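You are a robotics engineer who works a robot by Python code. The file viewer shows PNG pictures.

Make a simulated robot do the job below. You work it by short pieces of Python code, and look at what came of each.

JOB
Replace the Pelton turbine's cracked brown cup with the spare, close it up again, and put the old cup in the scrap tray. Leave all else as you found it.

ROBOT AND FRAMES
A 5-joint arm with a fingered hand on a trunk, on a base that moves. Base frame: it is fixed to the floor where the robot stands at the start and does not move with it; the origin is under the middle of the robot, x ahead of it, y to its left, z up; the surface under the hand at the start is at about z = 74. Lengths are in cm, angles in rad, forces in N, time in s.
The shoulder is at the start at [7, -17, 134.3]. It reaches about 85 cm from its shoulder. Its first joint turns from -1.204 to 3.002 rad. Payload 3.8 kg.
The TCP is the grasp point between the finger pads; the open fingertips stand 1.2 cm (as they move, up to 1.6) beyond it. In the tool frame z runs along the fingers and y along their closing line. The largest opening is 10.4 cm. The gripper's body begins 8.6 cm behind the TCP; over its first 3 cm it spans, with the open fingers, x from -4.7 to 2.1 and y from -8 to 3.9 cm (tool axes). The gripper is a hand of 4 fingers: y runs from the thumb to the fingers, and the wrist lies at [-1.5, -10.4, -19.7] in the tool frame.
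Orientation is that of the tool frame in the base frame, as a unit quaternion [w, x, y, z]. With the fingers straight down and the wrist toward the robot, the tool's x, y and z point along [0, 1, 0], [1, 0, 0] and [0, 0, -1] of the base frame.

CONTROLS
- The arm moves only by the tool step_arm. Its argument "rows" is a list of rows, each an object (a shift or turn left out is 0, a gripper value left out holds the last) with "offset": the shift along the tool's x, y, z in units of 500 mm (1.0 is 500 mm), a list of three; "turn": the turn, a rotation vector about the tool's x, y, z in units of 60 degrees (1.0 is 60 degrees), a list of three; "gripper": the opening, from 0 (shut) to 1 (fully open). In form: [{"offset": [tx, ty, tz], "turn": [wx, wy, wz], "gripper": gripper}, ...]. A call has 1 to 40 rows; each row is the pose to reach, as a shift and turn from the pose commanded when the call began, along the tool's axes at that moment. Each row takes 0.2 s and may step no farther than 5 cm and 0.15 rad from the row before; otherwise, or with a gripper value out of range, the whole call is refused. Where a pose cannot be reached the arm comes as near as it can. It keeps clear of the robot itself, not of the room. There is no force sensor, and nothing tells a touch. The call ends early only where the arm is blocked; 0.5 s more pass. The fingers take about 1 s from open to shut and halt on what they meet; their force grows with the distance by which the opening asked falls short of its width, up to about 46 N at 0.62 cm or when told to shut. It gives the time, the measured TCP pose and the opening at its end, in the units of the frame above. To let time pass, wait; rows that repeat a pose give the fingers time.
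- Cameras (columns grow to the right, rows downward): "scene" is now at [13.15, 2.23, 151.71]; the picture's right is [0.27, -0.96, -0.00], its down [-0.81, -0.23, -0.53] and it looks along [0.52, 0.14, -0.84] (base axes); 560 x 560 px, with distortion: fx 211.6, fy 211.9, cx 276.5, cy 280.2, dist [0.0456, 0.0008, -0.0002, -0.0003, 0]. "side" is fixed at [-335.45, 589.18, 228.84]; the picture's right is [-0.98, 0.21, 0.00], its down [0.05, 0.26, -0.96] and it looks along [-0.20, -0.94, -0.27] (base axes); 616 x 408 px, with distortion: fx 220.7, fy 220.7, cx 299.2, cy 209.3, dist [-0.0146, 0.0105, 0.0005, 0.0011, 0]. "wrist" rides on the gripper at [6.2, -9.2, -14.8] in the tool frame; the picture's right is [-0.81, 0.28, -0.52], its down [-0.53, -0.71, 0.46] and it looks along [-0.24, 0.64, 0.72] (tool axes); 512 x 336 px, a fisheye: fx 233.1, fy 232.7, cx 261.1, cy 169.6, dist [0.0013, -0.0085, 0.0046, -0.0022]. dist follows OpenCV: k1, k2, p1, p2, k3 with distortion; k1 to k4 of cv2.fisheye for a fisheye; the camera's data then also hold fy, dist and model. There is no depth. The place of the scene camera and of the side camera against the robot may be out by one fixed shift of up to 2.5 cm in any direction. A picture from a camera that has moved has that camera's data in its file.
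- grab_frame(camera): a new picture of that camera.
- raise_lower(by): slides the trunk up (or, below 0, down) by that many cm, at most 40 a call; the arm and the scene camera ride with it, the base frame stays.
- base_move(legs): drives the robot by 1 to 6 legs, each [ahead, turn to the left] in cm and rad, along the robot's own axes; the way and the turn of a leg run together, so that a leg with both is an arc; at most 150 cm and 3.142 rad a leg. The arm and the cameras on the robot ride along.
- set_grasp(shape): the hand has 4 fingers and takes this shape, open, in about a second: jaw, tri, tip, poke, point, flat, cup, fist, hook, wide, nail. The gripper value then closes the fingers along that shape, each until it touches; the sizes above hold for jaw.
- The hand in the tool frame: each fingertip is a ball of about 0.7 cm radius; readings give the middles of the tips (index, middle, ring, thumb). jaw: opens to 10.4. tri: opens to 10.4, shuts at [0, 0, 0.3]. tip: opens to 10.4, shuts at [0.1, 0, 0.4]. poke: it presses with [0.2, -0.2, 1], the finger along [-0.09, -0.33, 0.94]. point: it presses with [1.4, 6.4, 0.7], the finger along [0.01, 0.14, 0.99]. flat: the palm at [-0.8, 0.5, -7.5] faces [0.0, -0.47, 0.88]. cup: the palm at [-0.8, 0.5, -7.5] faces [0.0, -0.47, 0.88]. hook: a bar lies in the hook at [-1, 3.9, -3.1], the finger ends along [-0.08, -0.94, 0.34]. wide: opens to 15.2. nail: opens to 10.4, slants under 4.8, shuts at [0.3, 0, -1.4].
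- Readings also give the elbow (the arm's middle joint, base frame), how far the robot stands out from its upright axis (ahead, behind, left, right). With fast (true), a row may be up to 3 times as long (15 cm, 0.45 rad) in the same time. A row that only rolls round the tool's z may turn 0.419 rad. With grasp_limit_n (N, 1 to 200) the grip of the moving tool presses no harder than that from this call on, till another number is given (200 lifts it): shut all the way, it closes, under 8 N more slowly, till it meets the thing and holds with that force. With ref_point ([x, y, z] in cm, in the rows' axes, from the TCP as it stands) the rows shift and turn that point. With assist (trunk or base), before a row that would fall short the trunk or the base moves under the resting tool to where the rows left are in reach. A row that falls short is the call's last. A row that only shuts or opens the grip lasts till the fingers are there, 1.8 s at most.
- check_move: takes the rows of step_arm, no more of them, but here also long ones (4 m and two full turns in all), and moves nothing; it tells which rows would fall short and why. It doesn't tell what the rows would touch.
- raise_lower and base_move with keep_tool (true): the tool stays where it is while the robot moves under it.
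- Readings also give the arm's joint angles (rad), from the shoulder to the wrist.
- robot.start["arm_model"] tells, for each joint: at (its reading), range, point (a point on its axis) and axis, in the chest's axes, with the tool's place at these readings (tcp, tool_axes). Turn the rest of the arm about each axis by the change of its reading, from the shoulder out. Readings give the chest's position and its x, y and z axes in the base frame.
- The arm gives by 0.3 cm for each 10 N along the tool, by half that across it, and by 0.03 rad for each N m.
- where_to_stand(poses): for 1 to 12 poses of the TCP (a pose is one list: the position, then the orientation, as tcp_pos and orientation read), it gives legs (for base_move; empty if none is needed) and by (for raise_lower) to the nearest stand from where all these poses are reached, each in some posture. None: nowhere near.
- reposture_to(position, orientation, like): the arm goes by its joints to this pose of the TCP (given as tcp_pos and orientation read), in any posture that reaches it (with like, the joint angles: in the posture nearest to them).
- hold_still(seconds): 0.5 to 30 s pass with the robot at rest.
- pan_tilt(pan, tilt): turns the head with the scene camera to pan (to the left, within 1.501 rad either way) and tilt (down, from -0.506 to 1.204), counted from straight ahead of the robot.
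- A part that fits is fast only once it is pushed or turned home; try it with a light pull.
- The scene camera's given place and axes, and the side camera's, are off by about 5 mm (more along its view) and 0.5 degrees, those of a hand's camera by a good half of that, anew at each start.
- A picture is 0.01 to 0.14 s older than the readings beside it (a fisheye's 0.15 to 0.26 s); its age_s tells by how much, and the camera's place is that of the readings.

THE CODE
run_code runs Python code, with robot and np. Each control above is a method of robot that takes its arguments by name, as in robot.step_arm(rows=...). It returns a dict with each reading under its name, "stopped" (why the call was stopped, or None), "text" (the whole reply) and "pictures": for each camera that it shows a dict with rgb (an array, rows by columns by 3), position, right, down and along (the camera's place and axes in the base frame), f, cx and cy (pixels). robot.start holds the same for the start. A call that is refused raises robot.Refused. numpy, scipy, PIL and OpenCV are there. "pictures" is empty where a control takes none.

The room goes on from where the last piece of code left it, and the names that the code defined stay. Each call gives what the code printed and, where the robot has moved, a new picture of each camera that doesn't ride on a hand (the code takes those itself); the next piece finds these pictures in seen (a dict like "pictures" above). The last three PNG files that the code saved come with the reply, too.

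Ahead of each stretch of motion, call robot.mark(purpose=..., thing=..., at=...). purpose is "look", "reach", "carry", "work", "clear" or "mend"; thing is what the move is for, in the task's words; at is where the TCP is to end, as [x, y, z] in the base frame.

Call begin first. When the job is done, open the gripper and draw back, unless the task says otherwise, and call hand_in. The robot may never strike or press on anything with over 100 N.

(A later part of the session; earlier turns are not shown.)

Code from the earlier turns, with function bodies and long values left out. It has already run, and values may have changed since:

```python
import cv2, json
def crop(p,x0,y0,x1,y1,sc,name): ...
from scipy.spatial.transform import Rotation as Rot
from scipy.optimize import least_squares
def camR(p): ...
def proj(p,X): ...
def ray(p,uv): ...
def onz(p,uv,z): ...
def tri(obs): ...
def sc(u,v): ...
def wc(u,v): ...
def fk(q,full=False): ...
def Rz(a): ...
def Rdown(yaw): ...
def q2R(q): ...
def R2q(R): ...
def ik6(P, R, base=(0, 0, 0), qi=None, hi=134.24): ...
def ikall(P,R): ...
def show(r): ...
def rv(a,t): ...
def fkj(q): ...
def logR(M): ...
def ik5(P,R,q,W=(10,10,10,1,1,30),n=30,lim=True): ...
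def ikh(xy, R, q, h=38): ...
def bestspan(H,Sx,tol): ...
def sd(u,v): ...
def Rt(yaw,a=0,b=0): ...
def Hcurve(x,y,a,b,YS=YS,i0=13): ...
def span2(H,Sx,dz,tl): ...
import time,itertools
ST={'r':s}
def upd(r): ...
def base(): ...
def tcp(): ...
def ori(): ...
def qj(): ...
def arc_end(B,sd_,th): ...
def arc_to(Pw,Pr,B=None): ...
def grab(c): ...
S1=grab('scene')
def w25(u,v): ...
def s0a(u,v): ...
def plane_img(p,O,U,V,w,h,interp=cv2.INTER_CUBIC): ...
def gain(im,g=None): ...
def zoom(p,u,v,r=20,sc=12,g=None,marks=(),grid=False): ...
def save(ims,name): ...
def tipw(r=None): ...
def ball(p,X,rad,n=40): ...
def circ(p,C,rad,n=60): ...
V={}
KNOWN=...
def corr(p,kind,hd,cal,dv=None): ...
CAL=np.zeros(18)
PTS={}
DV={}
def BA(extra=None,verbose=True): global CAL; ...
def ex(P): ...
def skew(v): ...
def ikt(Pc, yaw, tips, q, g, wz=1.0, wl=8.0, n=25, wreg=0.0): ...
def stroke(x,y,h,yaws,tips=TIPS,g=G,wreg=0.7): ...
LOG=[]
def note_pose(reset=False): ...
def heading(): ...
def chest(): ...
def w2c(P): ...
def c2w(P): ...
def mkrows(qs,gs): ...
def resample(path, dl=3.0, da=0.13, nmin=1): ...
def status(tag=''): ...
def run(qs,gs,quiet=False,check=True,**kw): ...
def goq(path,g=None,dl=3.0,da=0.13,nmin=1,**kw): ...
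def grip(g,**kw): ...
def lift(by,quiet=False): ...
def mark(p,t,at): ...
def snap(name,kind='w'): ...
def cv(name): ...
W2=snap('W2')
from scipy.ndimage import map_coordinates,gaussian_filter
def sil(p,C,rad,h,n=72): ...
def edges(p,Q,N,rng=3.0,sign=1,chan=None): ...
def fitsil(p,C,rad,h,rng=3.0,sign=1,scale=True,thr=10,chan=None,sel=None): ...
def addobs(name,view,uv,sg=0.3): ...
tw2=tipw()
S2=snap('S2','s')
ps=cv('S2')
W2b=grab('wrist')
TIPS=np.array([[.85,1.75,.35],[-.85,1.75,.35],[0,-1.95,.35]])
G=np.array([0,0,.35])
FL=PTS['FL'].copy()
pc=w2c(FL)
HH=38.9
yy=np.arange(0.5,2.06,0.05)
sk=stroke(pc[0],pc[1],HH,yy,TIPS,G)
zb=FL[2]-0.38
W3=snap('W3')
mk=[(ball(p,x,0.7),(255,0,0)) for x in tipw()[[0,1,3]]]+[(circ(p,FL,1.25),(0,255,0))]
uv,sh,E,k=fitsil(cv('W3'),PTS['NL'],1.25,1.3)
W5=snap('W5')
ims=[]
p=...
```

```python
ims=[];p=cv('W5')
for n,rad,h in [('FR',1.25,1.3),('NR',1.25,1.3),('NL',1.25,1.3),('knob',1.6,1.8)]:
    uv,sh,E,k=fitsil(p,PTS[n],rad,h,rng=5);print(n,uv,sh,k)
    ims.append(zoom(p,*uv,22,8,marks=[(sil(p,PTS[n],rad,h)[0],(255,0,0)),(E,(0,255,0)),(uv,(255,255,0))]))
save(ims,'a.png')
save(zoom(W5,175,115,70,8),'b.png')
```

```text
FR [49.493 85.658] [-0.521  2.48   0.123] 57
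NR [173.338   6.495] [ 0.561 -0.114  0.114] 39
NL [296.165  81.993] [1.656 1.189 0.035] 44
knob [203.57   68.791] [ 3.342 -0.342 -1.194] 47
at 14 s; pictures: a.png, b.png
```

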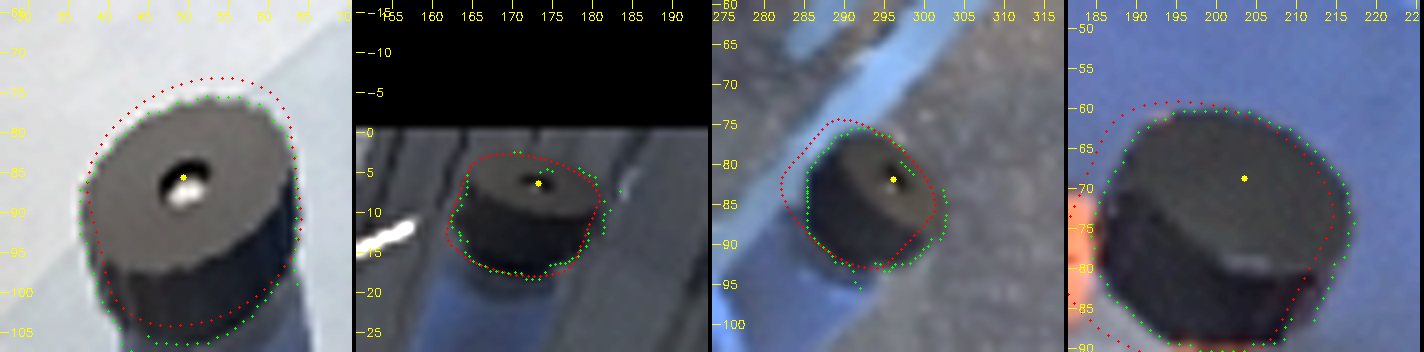

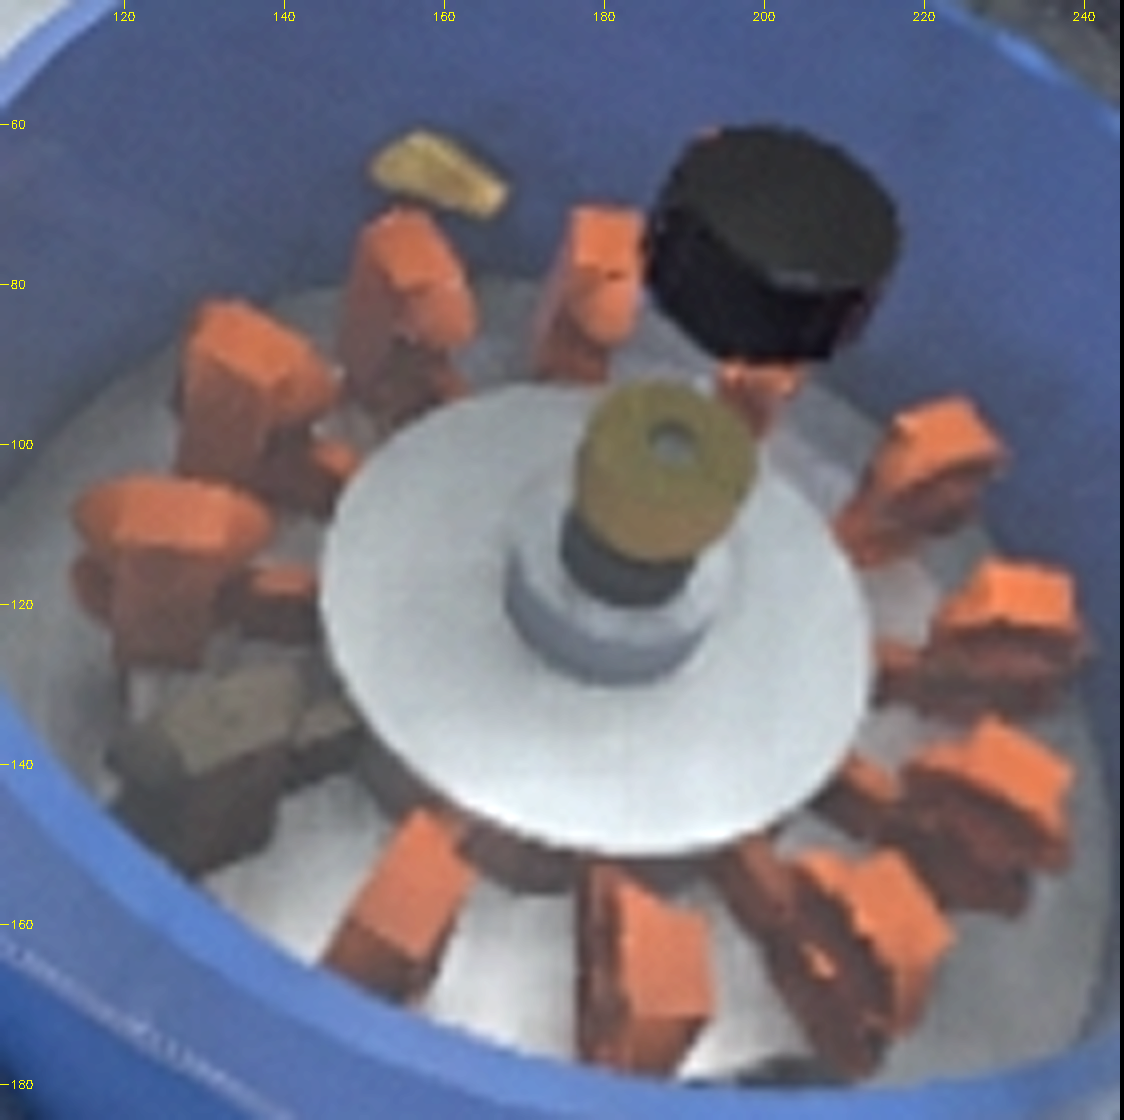

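```python
for n,v,uv,sg in [('FR','W5',(49.7,86.0),.3),('NR','W5',(173.0,6.5),.5),('NL','W5',(295.6,81.6),.5),('knob','W5',(202.5,70.0),.5),
 ('FLs','W1',(211.3,271.4),.3),('FLs','W2',(242.4,235.8),.3),('FLs','W3',(257.2,213.0),.3),('FLs','W4',(257.5,212.7),.3),('FLs','W5',(259.7,213.6),.3),('FL','W4',(257.6,211.7),.3)]: addobs(n,v,uv,sg)
def ex2(P): return ex(P)+list((P['FLs']-P['FL'])[:2]/.03)
BA(ex2)
p=cv('W5');ims=[]
for dz in (0,0.15,0.3):
    C=PTS['FL']+[0,0,dz]
    ims.append(zoom(p,259,212,22,12,g=5,marks=[(circ(p,C,1.25),(0,255,0)),(circ(p,C,.33,24),(255,0,0))]))
save(ims,'a.png');print(DV['W5'],DV['W4'],DV['W3'])
```

```text
cal [-0.002  0.001 -0.003  0.021 -0.343 -0.211 -0.001  0.004 -0.007 -0.06   0.071  0.306  0.147  0.103 -1.212 -0.198  0.515 -1.212] 
sd [0.003 0.003 0.002 0.085 0.101 0.133 0.005 0.005 0.003 0.384 0.387 0.667 0.304 0.282 1.061 0.582 0.534 1.061] cost 28.95407272628338
FL [53.113 19.813 91.176] [0.049 0.045 0.157]
FLs [53.126 19.829 90.999] [0.046 0.043 0.164]
FR [52.872 -1.158 91.166] [0.061 0.076 0.157]
NL [32.127 20.066 91.191] [0.097 0.063 0.159]
NR [31.895 -0.92  91.182] [0.115 0.084 0.159]
cBL [66.61  60.606 73.985] [0.302 0.37  0.257]
cBR [66.247 18.293 73.99 ] [0.251 0.218 0.247]
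cTL [ 81.027  59.886 100.096] [0.52  0.574 0.354]
knob [42.496  9.434 91.85 ] [0.077 0.052 0.171]
pipe [35.098 -6.956 74.409] [0.176 0.224 0.627]
tNL [26.272 62.295 73.971] [0.216 0.348 0.266]
[('W5', 'NL', array([1.1, 0.6]))]
[-0.    -0.    -0.002 -0.014 -0.009 -0.03 ] [-0.     0.001  0.    -0.034 -0.014 -0.012] [ 0.    -0.001  0.001  0.032  0.006  0.019]
at 14 s; pictures: a.png
```

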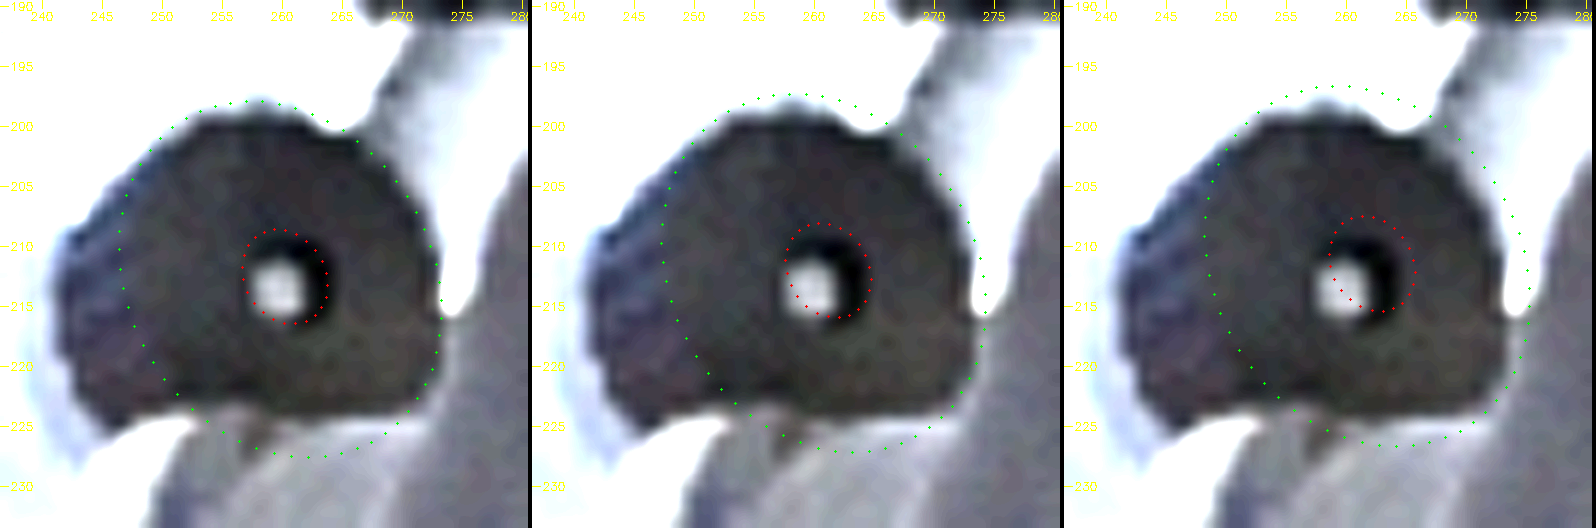

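```python
mark('work','far left thumb nut of the cover',tcp()+[0,0,.4])
lift(0.4);print(ST['r']['fingertips'])
W6=snap('W6');p=cv('W6');ims=[]
for dz in (0,0.4):
    C=PTS['FL']+[0,0,dz]
    ims.append(zoom(p,259,212,22,12,g=5,marks=[(circ(p,C,1.25),(0,255,0)),(circ(p,C,.33,24),(255,0,0)),(proj(p,PTS['FLs']),(0,0,255))]))
save(ims,'a.png')
```

```text
lift t 14.6 tcp [53.35 19.55 91.08] w 1.93 dq [-0.004 -0.    -0.003 -0.    -0.008] drot [ 0.001 -0.     0.009] chest [  8.502   4.71  129.611] [8.44, 4.91, 129.86]
[[0.85, 1.67, 0.38], [-0.89, 1.78, 0.29], [-2.59, -0.37, -6.55], [0.07, -1.44, 0.14]]
at 15 s; pictures: scene, side, a.png
```

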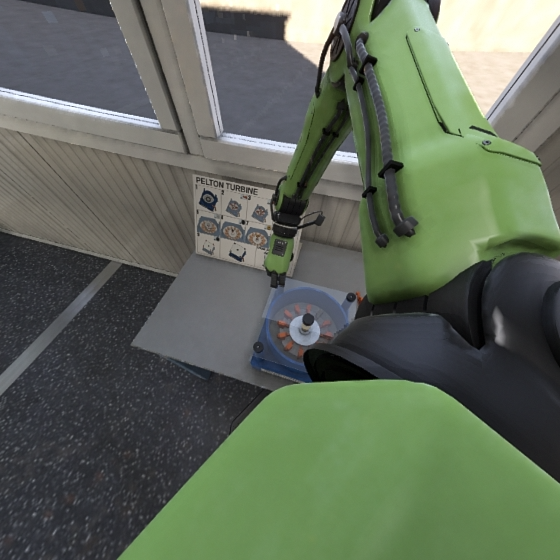

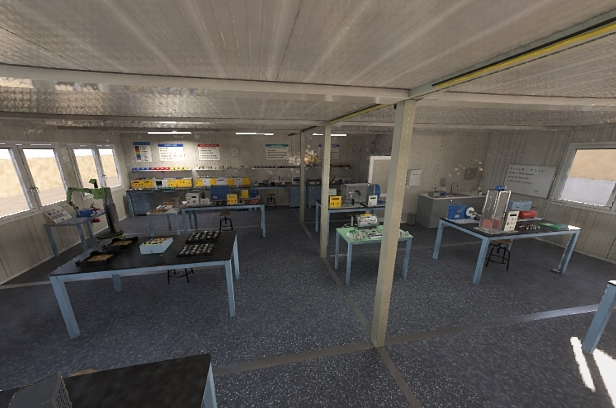

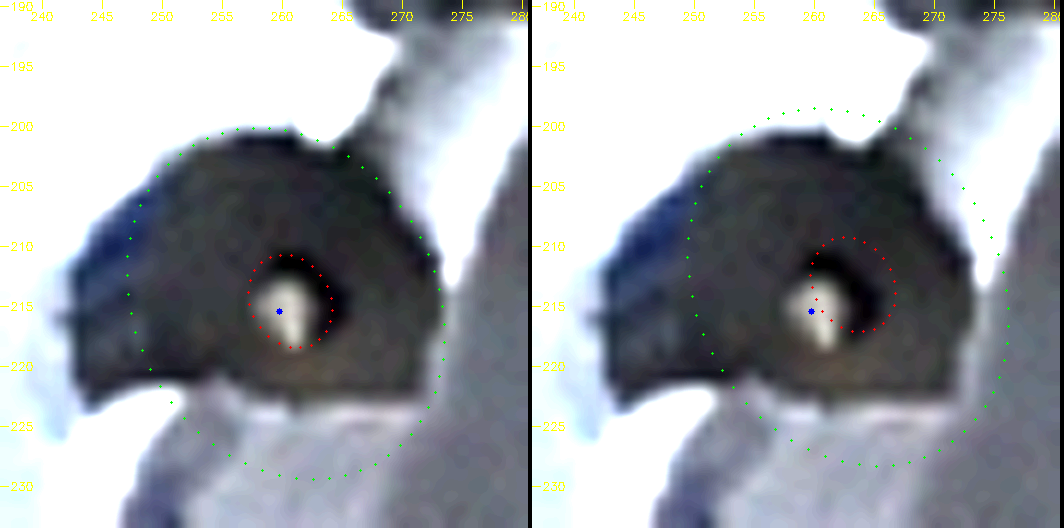

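```python
def chz(): return ST['r']['chest position'][2]
def chxy(): 
    H=[l[2]-Rz(heading())@fkj(l[0])[0] for l in LOG[-len(ST['hist']):]]; return np.median(H,0)
def w2cm(P):
    c=chxy();c[2]=chz(); return Rz(-heading())@(np.array(P,float)-c)
print(chxy(),chest())
FL=PTS['FL'].copy();pc=w2cm(FL);print(pc)
sk=stroke(pc[0],pc[1],HH,yy,TIPS,G);SK=[o[0] for o in sk]
GO=0.38
def seg(qa,path,da=0.145): return resample([qa]+list(path),3.0,da)
mark('work','far left thumb nut of the cover',[FL[0],FL[1],91.0])
b=seg(ST['q'],SK[::-1]);run([ST['q']]+b,[GO]*(1+len(b)))
lift(FL[2]-0.55+HH-chz())
W7=snap('W7')
f=seg(SK[0],SK[1:]);b=seg(SK[-1],SK[::-1][1:])
run([SK[0]]+f,[0]*(1+len(f)));print(ST['r']['fingertips']);W8=snap('W8')
run([SK[-1]]+b,[GO]*(1+len(b)));W9=snap('W9')
run([SK[0]]+f,[0]*(1+len(f)));print(ST['r']['fingertips']);W10=snap('W10')
def nutview(v,C,dz=0,g=4):
    p=cv(v);uv=proj(p,C)[0];C=np.array(C)+[0,0,dz]
    return zoom(p,*uv,20,8,g=g,marks=[(circ(p,C,1.25),(0,255,0)),(circ(p,C,.33,24),(255,0,0))])
save([nutview(v,FL) for v in('W3','W7','W9','W8','W10')],'a.png')
```

```text
[  8.362   4.77  129.611] [  8.502   4.71  129.611]
[ 36.355 -30.121 -38.684]
 t 18.6 tcp [53.22 19.56 91.24] w 3.93 dq [-0.004  0.002  0.002 -0.006 -0.003] drot [-0.004 -0.002  0.002] chest [  8.383   4.524 129.831] [8.44, 4.74, 130.07]
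lift t 19.3 tcp [53.21 19.8  90.8 ] w 4.02 dq [-0.002  0.01   0.002 -0.006  0.004] drot [-0.006 -0.004  0.004] chest [  8.373   4.764 129.391] [8.31, 4.64, 129.47]
 t 22.8 tcp [53.04 19.65 90.92] w 1.41 dq [-0.    -0.003  0.001  0.004 -0.002] drot [-0.002  0.003  0.003] chest [  8.303   4.608 129.444] [8.33, 4.67, 129.47]
[[0.91, 1.29, 0.54], [-0.83, 1.39, 0.29], [-2.46, -0.53, -6.6], [0.09, -1.79, 0.28]]
 t 26.7 tcp [53.23 19.78 90.89] w 4.06 dq [-0.002  0.019 -0.    -0.003  0.016] drot [-0.009 -0.002  0.001] chest [  8.393   4.745 129.481] [8.33, 4.56, 129.3]
 t 30.2 tcp [53.14 19.45 90.82] w 1.53 dq [-0.003 -0.003 -0.004  0.006  0.007] drot [-0.008  0.006 -0.007] chest [  8.402   4.409 129.344] [8.41, 4.62, 129.47]
[[0.87, 1.36, 0.47], [-1.07, 1.62, 0.24], [-2.54, -0.41, -6.45], [0.23, -1.61, 0.3]]
at 30 s; pictures: scene, side, a.png
```

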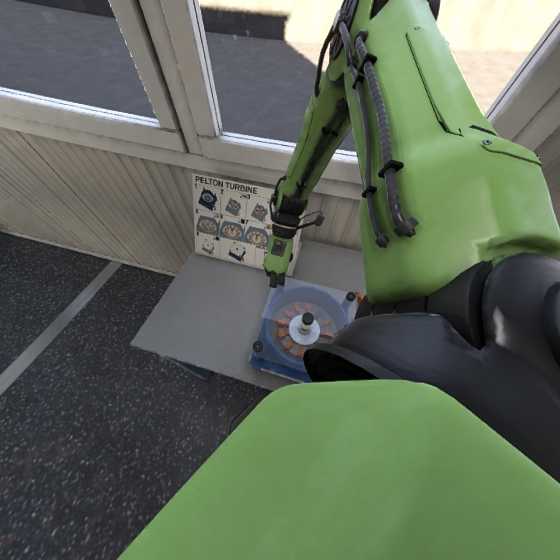

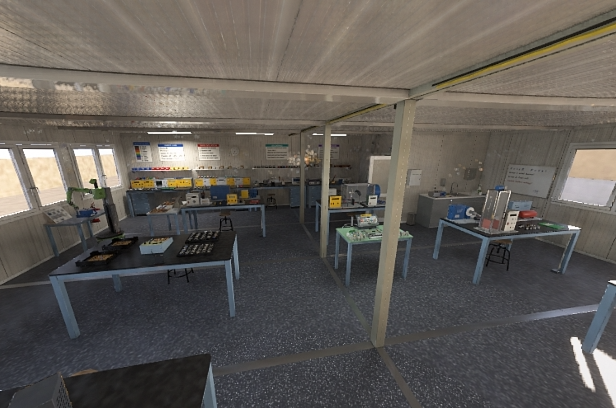

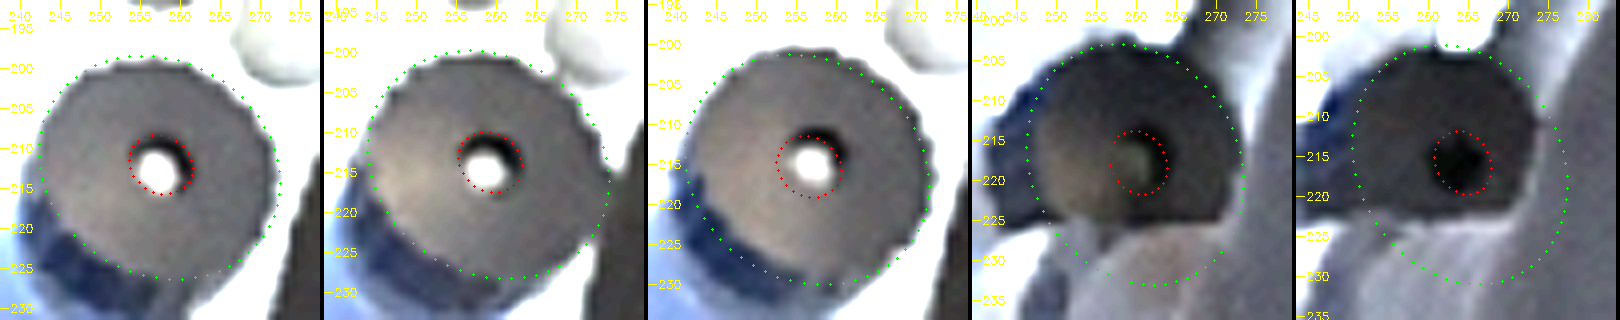

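```python
save([zoom(V[v][0],*uv,9,22,g=g) for v,uv,g in(('W3',(257,212),1.5),('W7',(258,213),1.5),('W9',(257,214),1.5),('W10',(263,215),8))],'a.png')
save([zoom(V[v][0],257,212,40,7,g=2.2) for v in('W9','W8','W10')],'b.png')
```

```text
at 30 s; pictures: a.png, b.png
```

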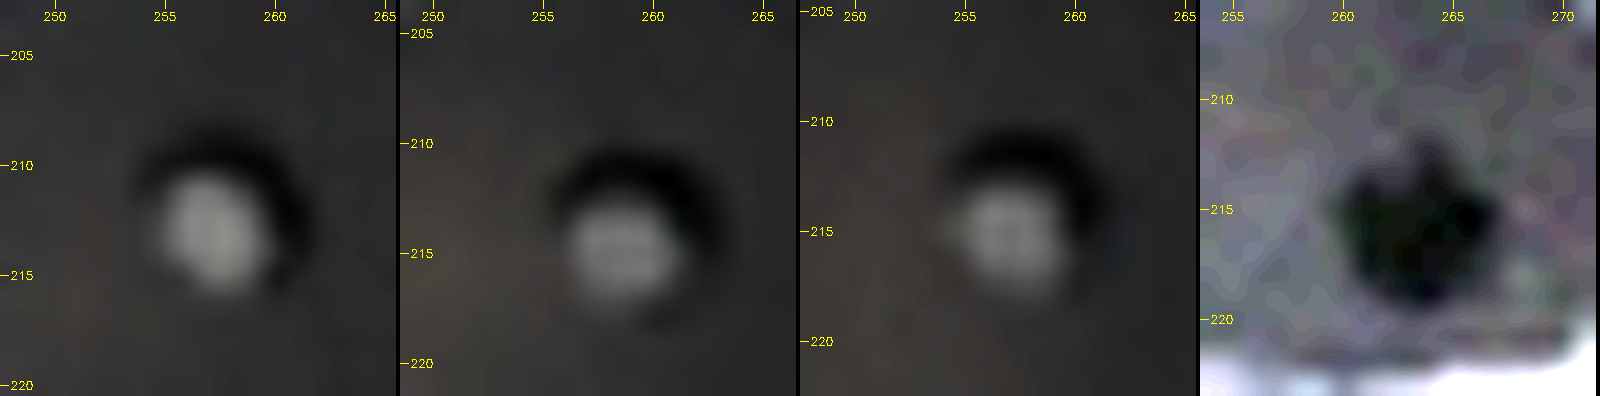

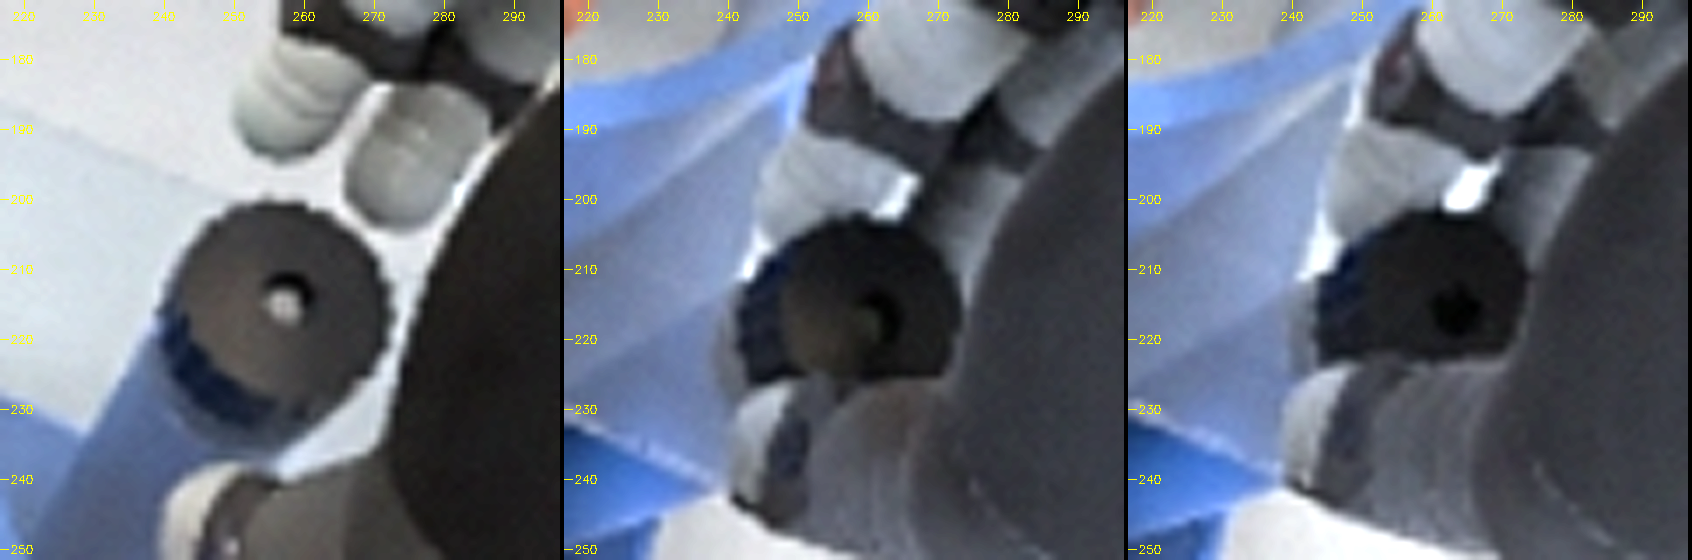

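```python
def stroke_path(pc,h,y0=0.5,y1=2.05,dz=None,tips=None,g=None):
    tips=TIPS if tips is None else tips; g=G if g is None else g
    ys=np.linspace(y0,y1,32); base_=stroke(pc[0],pc[1],h,ys,tips,g); out=[]
    for k,(y_,o) in enumerate(zip(ys,base_)):
        d=0 if dz is None else dz(k/31)
        out.append(o[0] if d==0 else ikt(np.array([pc[0],pc[1],-h+d]),y_,tips,o[0],g,wreg=.7)[0])
    return out
PULL=lambda t:0.42*max(0,(t-0.7)/0.3)
SKP=stroke_path(pc,HH,dz=PULL);print(fkj(SKP[-1])[0]-fkj(SK[-1])[0],SKP[-1])
def zdef(): return tcp()[2]-(ST['cz']+fkj(ST['q'])[0][2])
ST['cz']=129.44;NS=3;pics=[]
for k in range(3):
    b=seg(ST['q'],SK[::-1][3:]);run([ST['q']]+b,[GO]*(1+len(b)),quiet=True);pics.append(snap('N%da'%NS))
    f=seg(SK[0],SKP[1:]);run([SK[0]]+f,[0]*(1+len(f)),quiet=True);NS+=1;pics.append(snap('N%db'%NS))
    print(NS,'deflection',round(zdef(),2),ST['r']['gripper_width'],ST['r']['fingertips'])
    if zdef()>-0.12: break
save([zoom(p,257,213,9,18,g=1.5) for p in pics[::2]],'a.png')
save([zoom(p,257,212,40,7,g=2.2) for p in pics[1::2]],'b.png')
```

```text
[ 0.002 -0.005  0.409] [-1.132  2.418  1.734  0.736  0.498]
4 deflection -0.32 1.6 [[0.86, 1.39, 0.41], [-0.99, 1.48, 0.3], [-2.51, -0.4, -6.59], [0.15, -1.56, 0.27]]
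5 deflection -0.32 1.57 [[0.86, 1.5, 0.37], [-0.94, 1.68, 0.33], [-2.43, -0.41, -6.63], [-0.03, -1.61, 0.23]]
6 deflection -0.26 1.33 [[0.87, 1.0, 0.38], [-0.99, 1.54, 0.3], [-2.65, -0.37, -6.6], [0.22, -1.34, 0.1]]
at 53 s; pictures: scene, side, a.png, b.png
```

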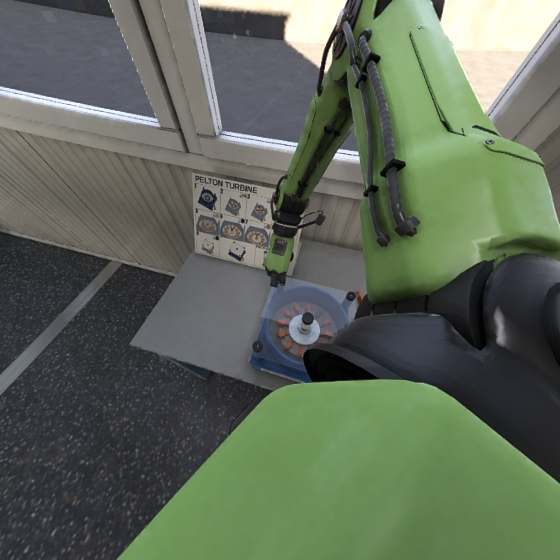

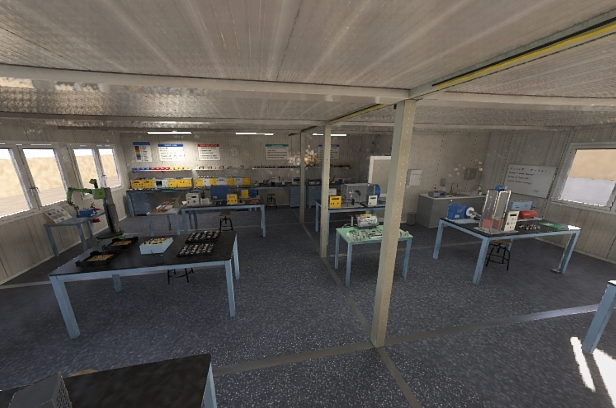

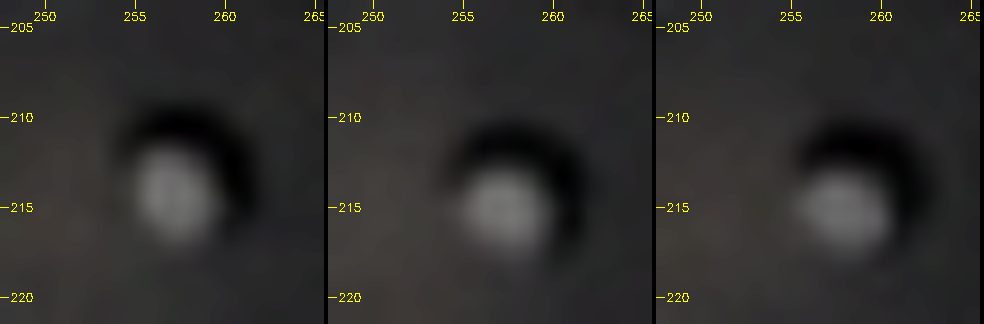

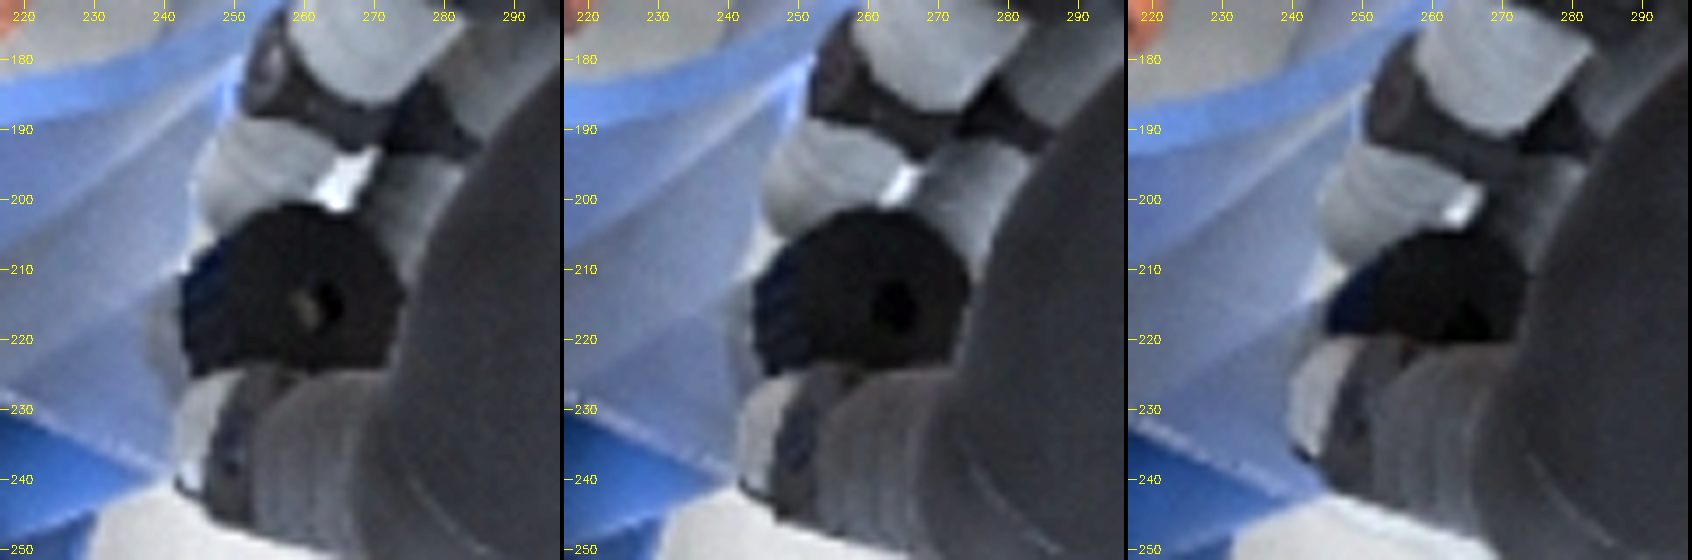

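```python
def gray(p): return cv2.cvtColor(np.ascontiguousarray(p['rgb']),cv2.COLOR_RGB2GRAY)
def norm(g):
    g=g.astype(np.float32);m=cv2.GaussianBlur(g,(0,0),12)+8;return np.clip(110*g/m,0,255).astype(np.uint8)
def track(pa,pb,uv,guess=None,win=15):
    uv=np.float32(uv).reshape(-1,1,2);g=uv.copy() if guess is None else np.float32(guess).reshape(-1,1,2).copy()
    o,st,er=cv2.calcOpticalFlowPyrLK(norm(gray(pa)),norm(gray(pb)),uv,g,winSize=(win,win),maxLevel=1,flags=cv2.OPTFLOW_USE_INITIAL_FLOW,criteria=(3,50,0.001))
    return o.reshape(-1,2),st.ravel()>0,er.ravel()
mask=np.zeros((336,512),np.uint8);mask[10:325,25:232]=255;mask[10:110,25:440]=255
F=cv2.goodFeaturesToTrack(norm(gray(W3)),300,0.03,6,mask=mask).reshape(-1,2)
p3=cv('W3');p2=cv('W2')
best=None;X=[];F2=[]
cands=[]
for z in (0,40,74,82,89):
    g=proj(p2,onz(p3,F,z));o,st,er=track(W3,W2,F,g);cands.append((o,np.where(st,er,99)))
for i,f in enumerate(F):
    k=np.argmin([c[1][i] for c in cands]);o=cands[k][0][i]
    P,e=tri([(p3,f),(p2,o)])
    if cands[k][1][i]<9 and np.abs(e).max()<0.8 and (P-p3['position'])@ray(p3,f)[0]>10: X.append(P);F2.append(f)
X=np.array(X);F2=np.array(F2);print(len(X),np.histogram(X[:,2],[-500,50,76,80,85,95,200])[0])
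def register(pref,pn,X):
    uv=proj(pref,X);o,st,er=track(pref,pn,uv,proj(pn,X));m=st&(er<10)
    def mk(x):
        R=Rot.from_rotvec(x[:3]).as_matrix()@camR(pn);q=dict(pn);q.update(position=pn['position']+x[3:],right=R[:,0],down=R[:,1],along=R[:,2]);return q
    r=least_squares(lambda x:np.r_[(proj(mk(x),X[m])-o[m]).ravel(),x[3:]*.5],np.zeros(6),loss='cauchy',f_scale=.2)
    return mk(r.x),np.median(np.abs(r.fun)),m.sum()
ims=[]
for v in ('W3','W7','W9','N3a','N4a','N5a'):
    p,e,n=register(p3,cv(v),X)
    uv,sh,E,k=fitsil(p,FL,1.25,0,sel=lambda Q:(Q[:,1]-Q[:,1].mean())-(Q[:,0]-Q[:,0].mean())*0.6<3)
    uv2,sh2,E2,k2=fitsil(p,FL,1.25,1.3)
    d=proj(p,FL+[0,0,1])[0]-proj(p,FL)[0]
    print(v,round(e,2),n,'shift',sh2,'rise',round(sh2[:2]@d/(d@d),3),'d',d)
    im=plane_img(p,FL+[1.6,1.6,0],np.array([0,-3.2,0]),np.array([-3.2,0,0]),260,260).astype(float).mean(2)
    im=im-cv2.GaussianBlur(np.minimum(im,50),(0,0),25);ims.append(np.repeat(np.clip(128+im*16,0,255).astype(np.uint8)[...,None],3,2))
save(ims,'a.png')
```

```text
132 [69  3  3 31 14 12]
W3 0.0 132 shift [0.038 0.023 0.102] rise 0.0 d [ 3.493 -5.73 ]
W7 0.1 128 shift [0.112 0.127 0.146] rise -0.005 d [ 3.993 -5.448]
W9 0.13 129 shift [ 0.57  -0.352 -0.08 ] rise 0.093 d [ 3.969 -5.41 ]
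N3a 0.12 128 shift [ 0.617 -0.621 -0.127] rise 0.128 d [ 3.992 -5.436]
N4a 0.12 129 shift [ 0.651 -0.513 -0.003] rise 0.119 d [ 3.996 -5.4  ]
N5a 0.13 129 shift [ 0.734 -0.827 -0.134] rise 0.165 d [ 4.006 -5.366]
at 53 s; pictures: a.png
```

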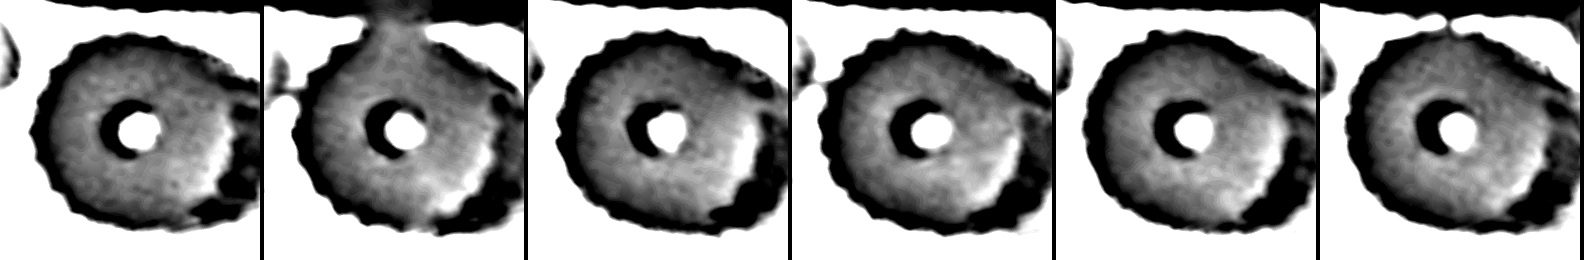

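```python
C0=np.mean([l[4] for l in LOG],0);hd=heading();print(C0,hd)
for l in LOG:
    p,R,_=fkj(l[0]);Rw=Rz(hd)@R;c=C0.copy();c[2]=l[4][2]
    print(round(l[0][4],2),'w',l[6],'dev(tool)',Rw.T@(l[2]-c-Rz(hd)@p),'rot',logR(Rw.T@l[3]),'dq',l[1]-l[0],'cz',l[4][2])
```

```text
[  8.418   4.656 130.282] 1.0161162732412161
2.14 w 10.36 dev(tool) [ 0.109  0.069 -0.03 ] rot [ 0.002 -0.    -0.002] dq [ 0.     0.002  0.001 -0.     0.002] cz 134.26
1.59 w 5.62 dev(tool) [ 0.107  0.057 -0.01 ] rot [-0.001  0.004 -0.004] dq [-0.    -0.004 -0.     0.003 -0.001] cz 134.22
1.58 w 4.35 dev(tool) [0.042 0.03  0.052] rot [ 0.     0.003 -0.001] dq [-0.002 -0.005 -0.004  0.005 -0.002] cz 134.31
1.58 w 4.38 dev(tool) [ 0.153  0.188 -0.123] rot [ 0.     0.003 -0.003] dq [-0.     0.    -0.002  0.007  0.002] cz 129.44
1.58 w 2.31 dev(tool) [ 0.125  0.189 -0.099] rot [-0.002  0.003 -0.004] dq [ 0.002 -0.005 -0.002  0.007 -0.002] cz 129.44
0.49 w 1.95 dev(tool) [-0.371 -0.056 -0.039] rot [-0.001 -0.002 -0.009] dq [ 0.002  0.002 -0.003  0.005 -0.004] cz 129.48
0.49 w 1.93 dev(tool) [-0.061 -0.071  0.251] rot [ 0.    -0.001 -0.009] dq [-0.004 -0.    -0.003 -0.    -0.008] cz 129.86
1.57 w 3.93 dev(tool) [-0.031 -0.134  0.238] rot [ 0.005 -0.002 -0.001] dq [-0.004  0.002  0.002 -0.006 -0.003] cz 130.07
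1.57 w 4.02 dev(tool) [0.03  0.106 0.09 ] rot [ 0.007 -0.004 -0.003] dq [-0.002  0.01   0.002 -0.006  0.004] cz 129.47
0.5 w 1.41 dev(tool) [0.056 0.113 0.021] rot [-0.003  0.002 -0.003] dq [-0.    -0.003  0.001  0.004 -0.002] cz 129.47
1.57 w 4.06 dev(tool) [ 0.074  0.09  -0.167] rot [ 0.008 -0.002  0.002] dq [-0.002  0.019 -0.    -0.003  0.016] cz 129.3
0.5 w 1.53 dev(tool) [0.248 0.002 0.125] rot [-0.006  0.008  0.007] dq [-0.003 -0.003 -0.004  0.006  0.007] cz 129.47
1.57 w 3.9 dev(tool) [-0.078  0.082  0.063] rot [ 0.003 -0.002  0.001] dq [-0.     0.003 -0.002 -0.005  0.002] cz 129.49
0.5 w 1.6 dev(tool) [0.107 0.004 0.425] rot [-0.001  0.002 -0.006] dq [-0.008 -0.001 -0.003 -0.003 -0.006] cz 129.54
1.57 w 3.96 dev(tool) [-0.001  0.19  -0.01 ] rot [ 0.003 -0.002  0.001] dq [ 0.001  0.01  -0.002 -0.001  0.011] cz 129.43
0.5 w 1.57 dev(tool) [ 0.21  -0.09   0.176] rot [-0.011  0.001  0.002] dq [-0.004 -0.009 -0.004  0.006 -0.002] cz 129.29
1.57 w 3.86 dev(tool) [-0.052  0.105 -0.116] rot [0.005 0.002 0.001] dq [-0.     0.009 -0.002  0.002  0.009] cz 129.33
0.5 w 1.33 dev(tool) [0.452 0.059 0.032] rot [-0.01   0.004  0.002] dq [-0.006 -0.006 -0.001  0.006 -0.001] cz 129.21
at 53 s; pictures: none, as the robot has not moved
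```

```python
def rise_of(v,ref,X,C,rad=1.25,h=1.3,z0=0):
    p,e,n=register(cv(ref),cv(v),X);C=np.array(C)
    uv2,sh2,E2,k2=fitsil(p,C+[0,0,z0],rad,h)
    d=proj(p,C+[0,0,1])[0]-proj(p,C)[0]
    return z0+sh2[:2]@d/(d@d),(sh2[0]*d[1]-sh2[1]*d[0])/np.linalg.norm(d)
pics=[];rz=0.2
for k in range(4):
    b=seg(ST['q'],SK[::-1][3:]);run([ST['q']]+b,[GO]*(1+len(b)),quiet=True);pics.append(snap('N%da'%NS))
    rz,lat=rise_of('N%da'%NS,'W3',X,FL,z0=rz);print('after',NS,'rise',round(rz,2),round(lat,2))
    f=seg(SK[0],SKP[1:]);run([SK[0]]+f,[0]*(1+len(f)),quiet=True,grasp_limit_n=13);NS+=1;pics.append(snap('N%db'%NS))
    print(NS,'deflection',round(zdef(),2),ST['r']['gripper_width'],ST['r']['fingertips'])
    if zdef()>-0.12: break
save([zoom(p,257,213,9,18,g=1.5) for p in pics[::2]],'a.png')
save([zoom(p,257,212,35,6,g=2.2) for p in pics[1::2]],'b.png')
```

```text
after 6 rise 0.14 -0.07
7 deflection -0.29 1.78 [[1.01, 1.19, 0.45], [-0.9, 1.73, 0.2], [-2.48, -0.47, -6.65], [0.03, -1.65, 0.32]]
after 7 rise 0.23 -0.07
8 deflection -0.32 1.83 [[0.99, 1.29, 0.34], [-0.92, 1.7, 0.11], [-2.57, -0.49, -6.53], [0.1, -1.71, 0.29]]
after 8 rise 0.17 -0.33
9 deflection -0.25 1.84 [[0.88, 1.4, 0.41], [-0.88, 1.75, 0.28], [-2.46, -0.39, -6.53], [0.04, -1.7, 0.35]]
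after 9 rise 0.29 -0.07
10 deflection -0.2 1.87 [[0.89, 1.26, 0.41], [-0.92, 1.68, 0.31], [-2.42, -0.42, -6.57], [0.16, -1.7, 0.37]]
at 82 s; pictures: scene, side, a.png, b.png
```

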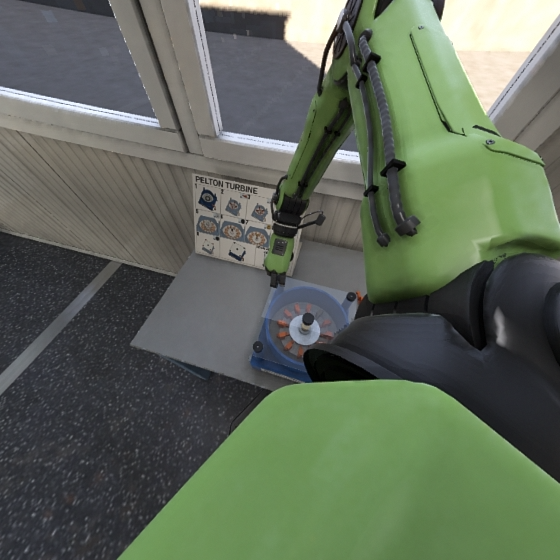

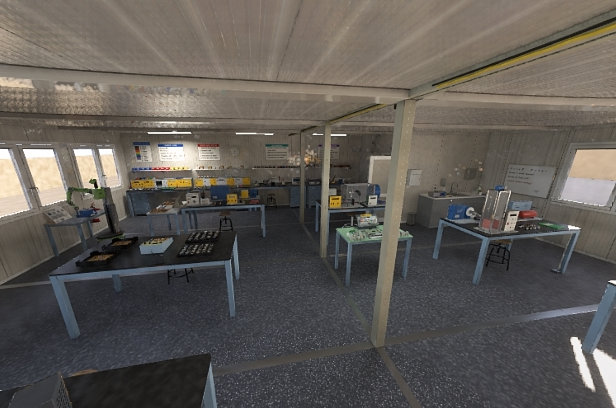

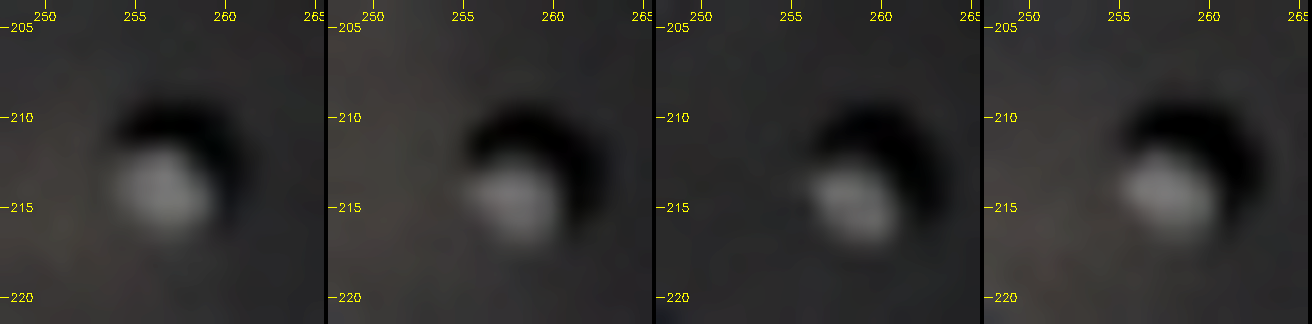

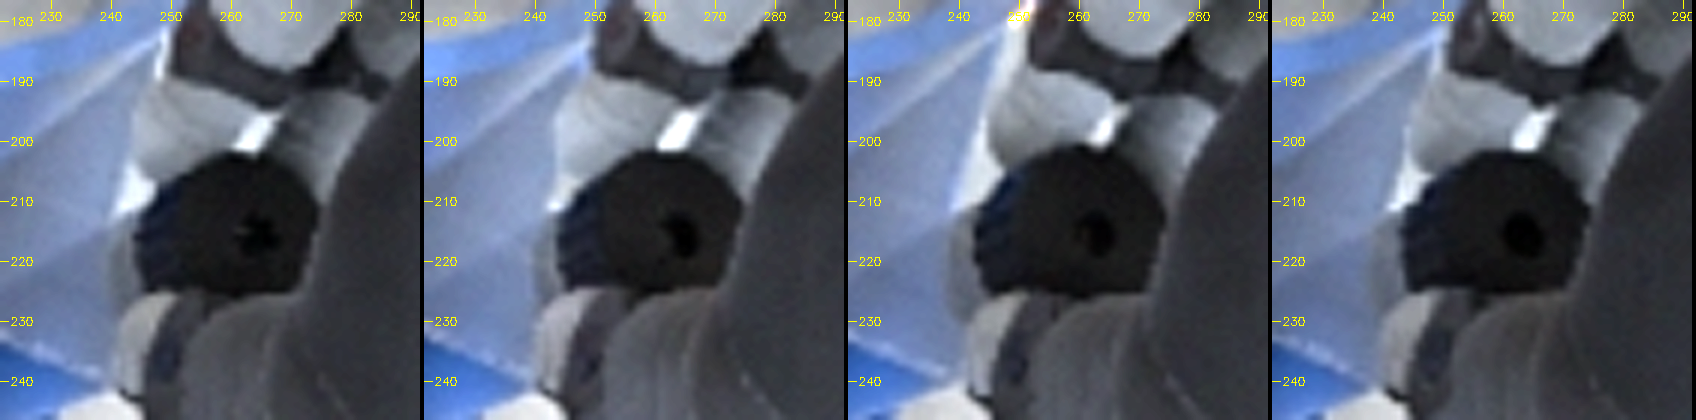

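```python
def unscrew(n,tag,ref,X,C,thr=-0.12):
    global NS,rz
    pics=[]
    for k in range(n):
        b=seg(ST['q'],SK[::-1][3:]);run([ST['q']]+b,[GO]*(1+len(b)),quiet=True);pics.append(snap(tag+'%da'%NS))
        rz,lat=rise_of(tag+'%da'%NS,ref,X,C,z0=rz);print('after',NS,'rise',round(rz,2),round(lat,2),end='; ')
        f=seg(SK[0],SKP[1:]);run([SK[0]]+f,[0]*(1+len(f)),quiet=True,grasp_limit_n=13);NS+=1;pics.append(snap(tag+'%db'%NS))
        print(NS,'deflection',round(zdef(),2),ST['r']['gripper_width'])
        if zdef()>thr: break
    save([zoom(p,258,213,9,14,g=1.5) for p in pics[::2][-5:]],'a.png')
    save([zoom(p,257,212,35,5,g=2.2) for p in pics[1::2][-4:]],'b.png')
t0=time.time();unscrew(5,'N','W3',X,FL);print(time.time()-t0)
```

```text
after 10 rise 0.3 -0.05; 11 deflection -0.38 1.68
after 11 rise 0.32 0.01; 12 deflection -0.28 1.52
after 12 rise 0.33 -0.18; 13 deflection -0.28 1.74
after 13 rise 0.37 -0.02; 14 deflection -0.39 1.63
after 14 rise 0.36 -0.12; 15 deflection -0.13 1.77
135.70642256736755
at 119 s; pictures: scene, side, a.png, b.png
```

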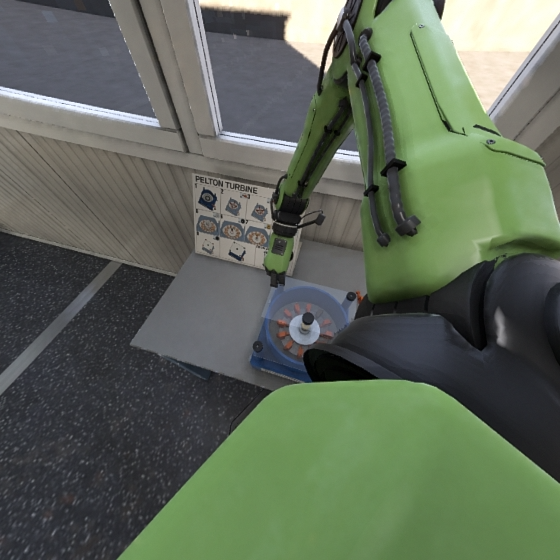

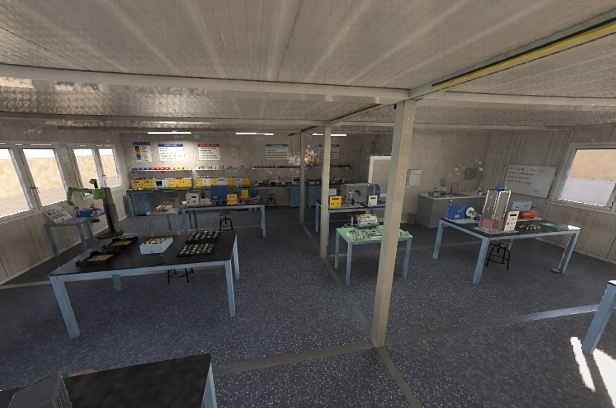

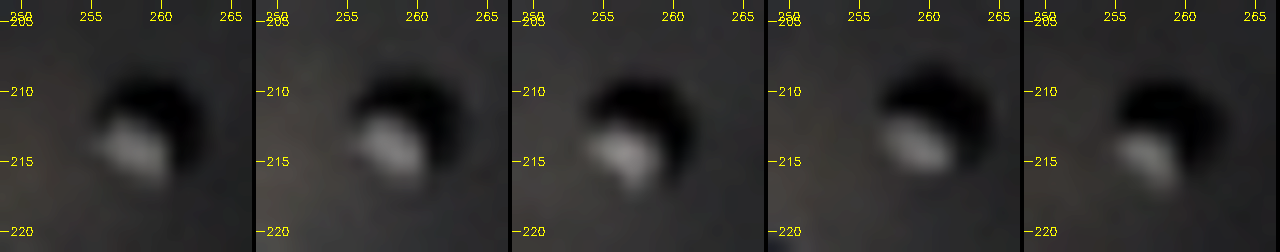

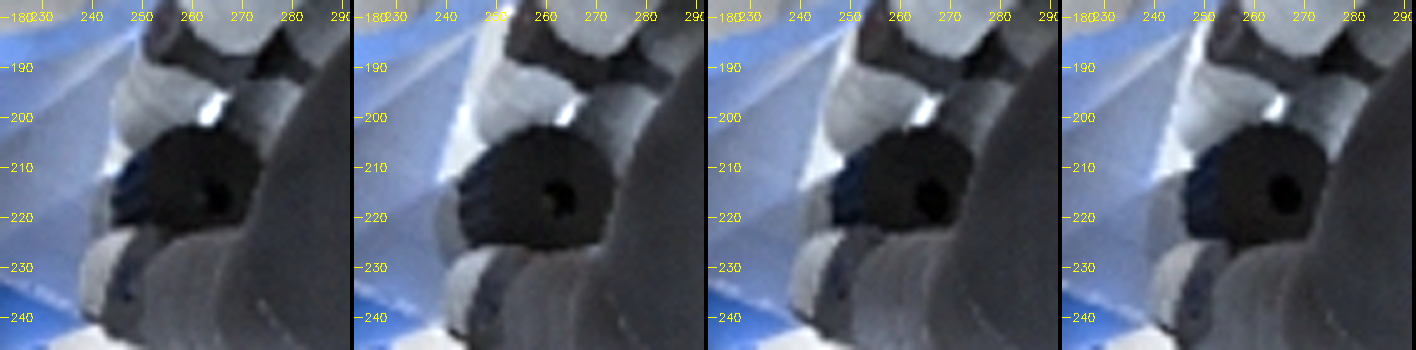

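```python
def feats(v,n=250):
    # features with rough depth from the turbine's shape
    p=cv(v);im=p['rgb'];m=np.zeros((336,512),np.uint8);m[8:328,22:490]=255
    yy_,xx=np.mgrid[:336,:512];m[np.hypot(xx-256,yy_-168)>238]=0
    cv2.fillPoly(m,[np.int32([(300,105),(440,140),(512,140),(512,336),(370,336),(370,270),(225,275),(225,190),(262,140)])],0)
    F=cv2.goodFeaturesToTrack(norm(gray(p)),n,0.03,6,mask=m).reshape(-1,2);R=ray(p,F);c=PTS['knob'];out=[]
    for f,r in zip(F,R):
        if r[2]>-0.05: out.append(p['position']+400*r);continue
        A=lambda z:p['position']+r*(z-p['position'][2])/r[2]
        a=A(90.7)
        if min(np.linalg.norm((a-PTS[k])[:2]) for k in('FL','FR','NL','NR','knob'))<2.2: out.append(a);continue
        a=A(89.5);d=np.linalg.norm((a-c)[:2])
        if 10.3<d<11.9: out.append(a);continue
        if d<=10.3:
            out.append(A(83));continue
        a=A(77)
        if np.abs((a-c)[:2]).max()<14: out.append(a);continue
        a=A(74)
        if 25<a[0]<88 and -54<a[1]<63:
            if not(a[0]>64 and a[1]>15): out.append(a)
            continue
        if a[0]<=25 or a[1]>=63 or a[1]<=-54:
            a=A(0);out.append(a)
    return np.array(out)
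X5=feats('W5');print(len(X5))
def holeuv(p,uv0,r=3.6):
    g=cv2.GaussianBlur(gray(p).astype(np.float32),(0,0),0.6);best=None
    t=np.linspace(0,2*np.pi,24,endpoint=False)
    for du in np.arange(-4,4.1,.25):
        for dv in np.arange(-4,4.1,.25):
            c=np.array(uv0)+[du,dv]
            s_=np.median(map_coordinates(g,[c[1]+(r+1.2)*np.sin(t),c[0]+(r+1.2)*np.cos(t)],order=1)-map_coordinates(g,[c[1]+(r-1.2)*np.sin(t),c[0]+(r-1.2)*np.cos(t)],order=1))
            if best is None or s_>best[0]:best=(s_,c)
    return best[1]
ims=[]
for v in ['W5','W6']+['N%db'%k for k in (7,9,10,11,12,13,14,15)]:
    p,e,n=register(cv('W5'),cv(v),X5);uv0=proj(p,FL+[0,0,.3])[0];uv=holeuv(p,uv0)
    d=proj(p,FL+[0,0,1])[0]-proj(p,FL)[0];sh=uv-proj(p,FL)[0]
    print(v,round(e,2),n,uv,'rise',round(sh@d/(d@d),2),'lat',round((sh[0]*d[1]-sh[1]*d[0])/np.linalg.norm(d),2),'pos corr',p['position']-cv(v)['position'])
```

```text
249
W5 0.0 249 [261.719 212.219] rise 0.19 lat -0.41 pos corr [0. 0. 0.]
W6 0.18 139 [262.939 214.974] rise 0.16 lat -1.75 pos corr [ 0.126  0.187 -0.089]
N7b 0.36 99 [264.818 216.9  ] rise 0.11 lat -2.08 pos corr [-0.292 -0.002 -0.09 ]
N9b 0.27 135 [262.789 215.57 ] rise 0.17 lat -1.21 pos corr [-0.372 -0.24  -0.075]
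N10b 0.24 113 [263.094 215.71 ] rise 0.22 lat -0.54 pos corr [-0.079  0.082  0.052]
N11b 0.23 119 [264.263 215.535] rise 0.21 lat -1.1 pos corr [0.008 0.107 0.033]
N12b 0.27 128 [266.666 218.659] rise 0.36 lat -4.83 pos corr [-0.061  0.137 -0.025]
N13b 0.3 118 [262.355 216.358] rise 0.23 lat -0.89 pos corr [-0.592 -0.195  0.019]
N14b 0.44 105 [268.317 218.765] rise 0.3 lat -4.59 pos corr [-0.259 -0.204 -0.059]
N15b 0.33 106 [266.211 215.607] rise 0.61 lat -1.86 pos corr [-0.44  -0.209 -0.216]
at 119 s; pictures: none, as the robot has not moved
```

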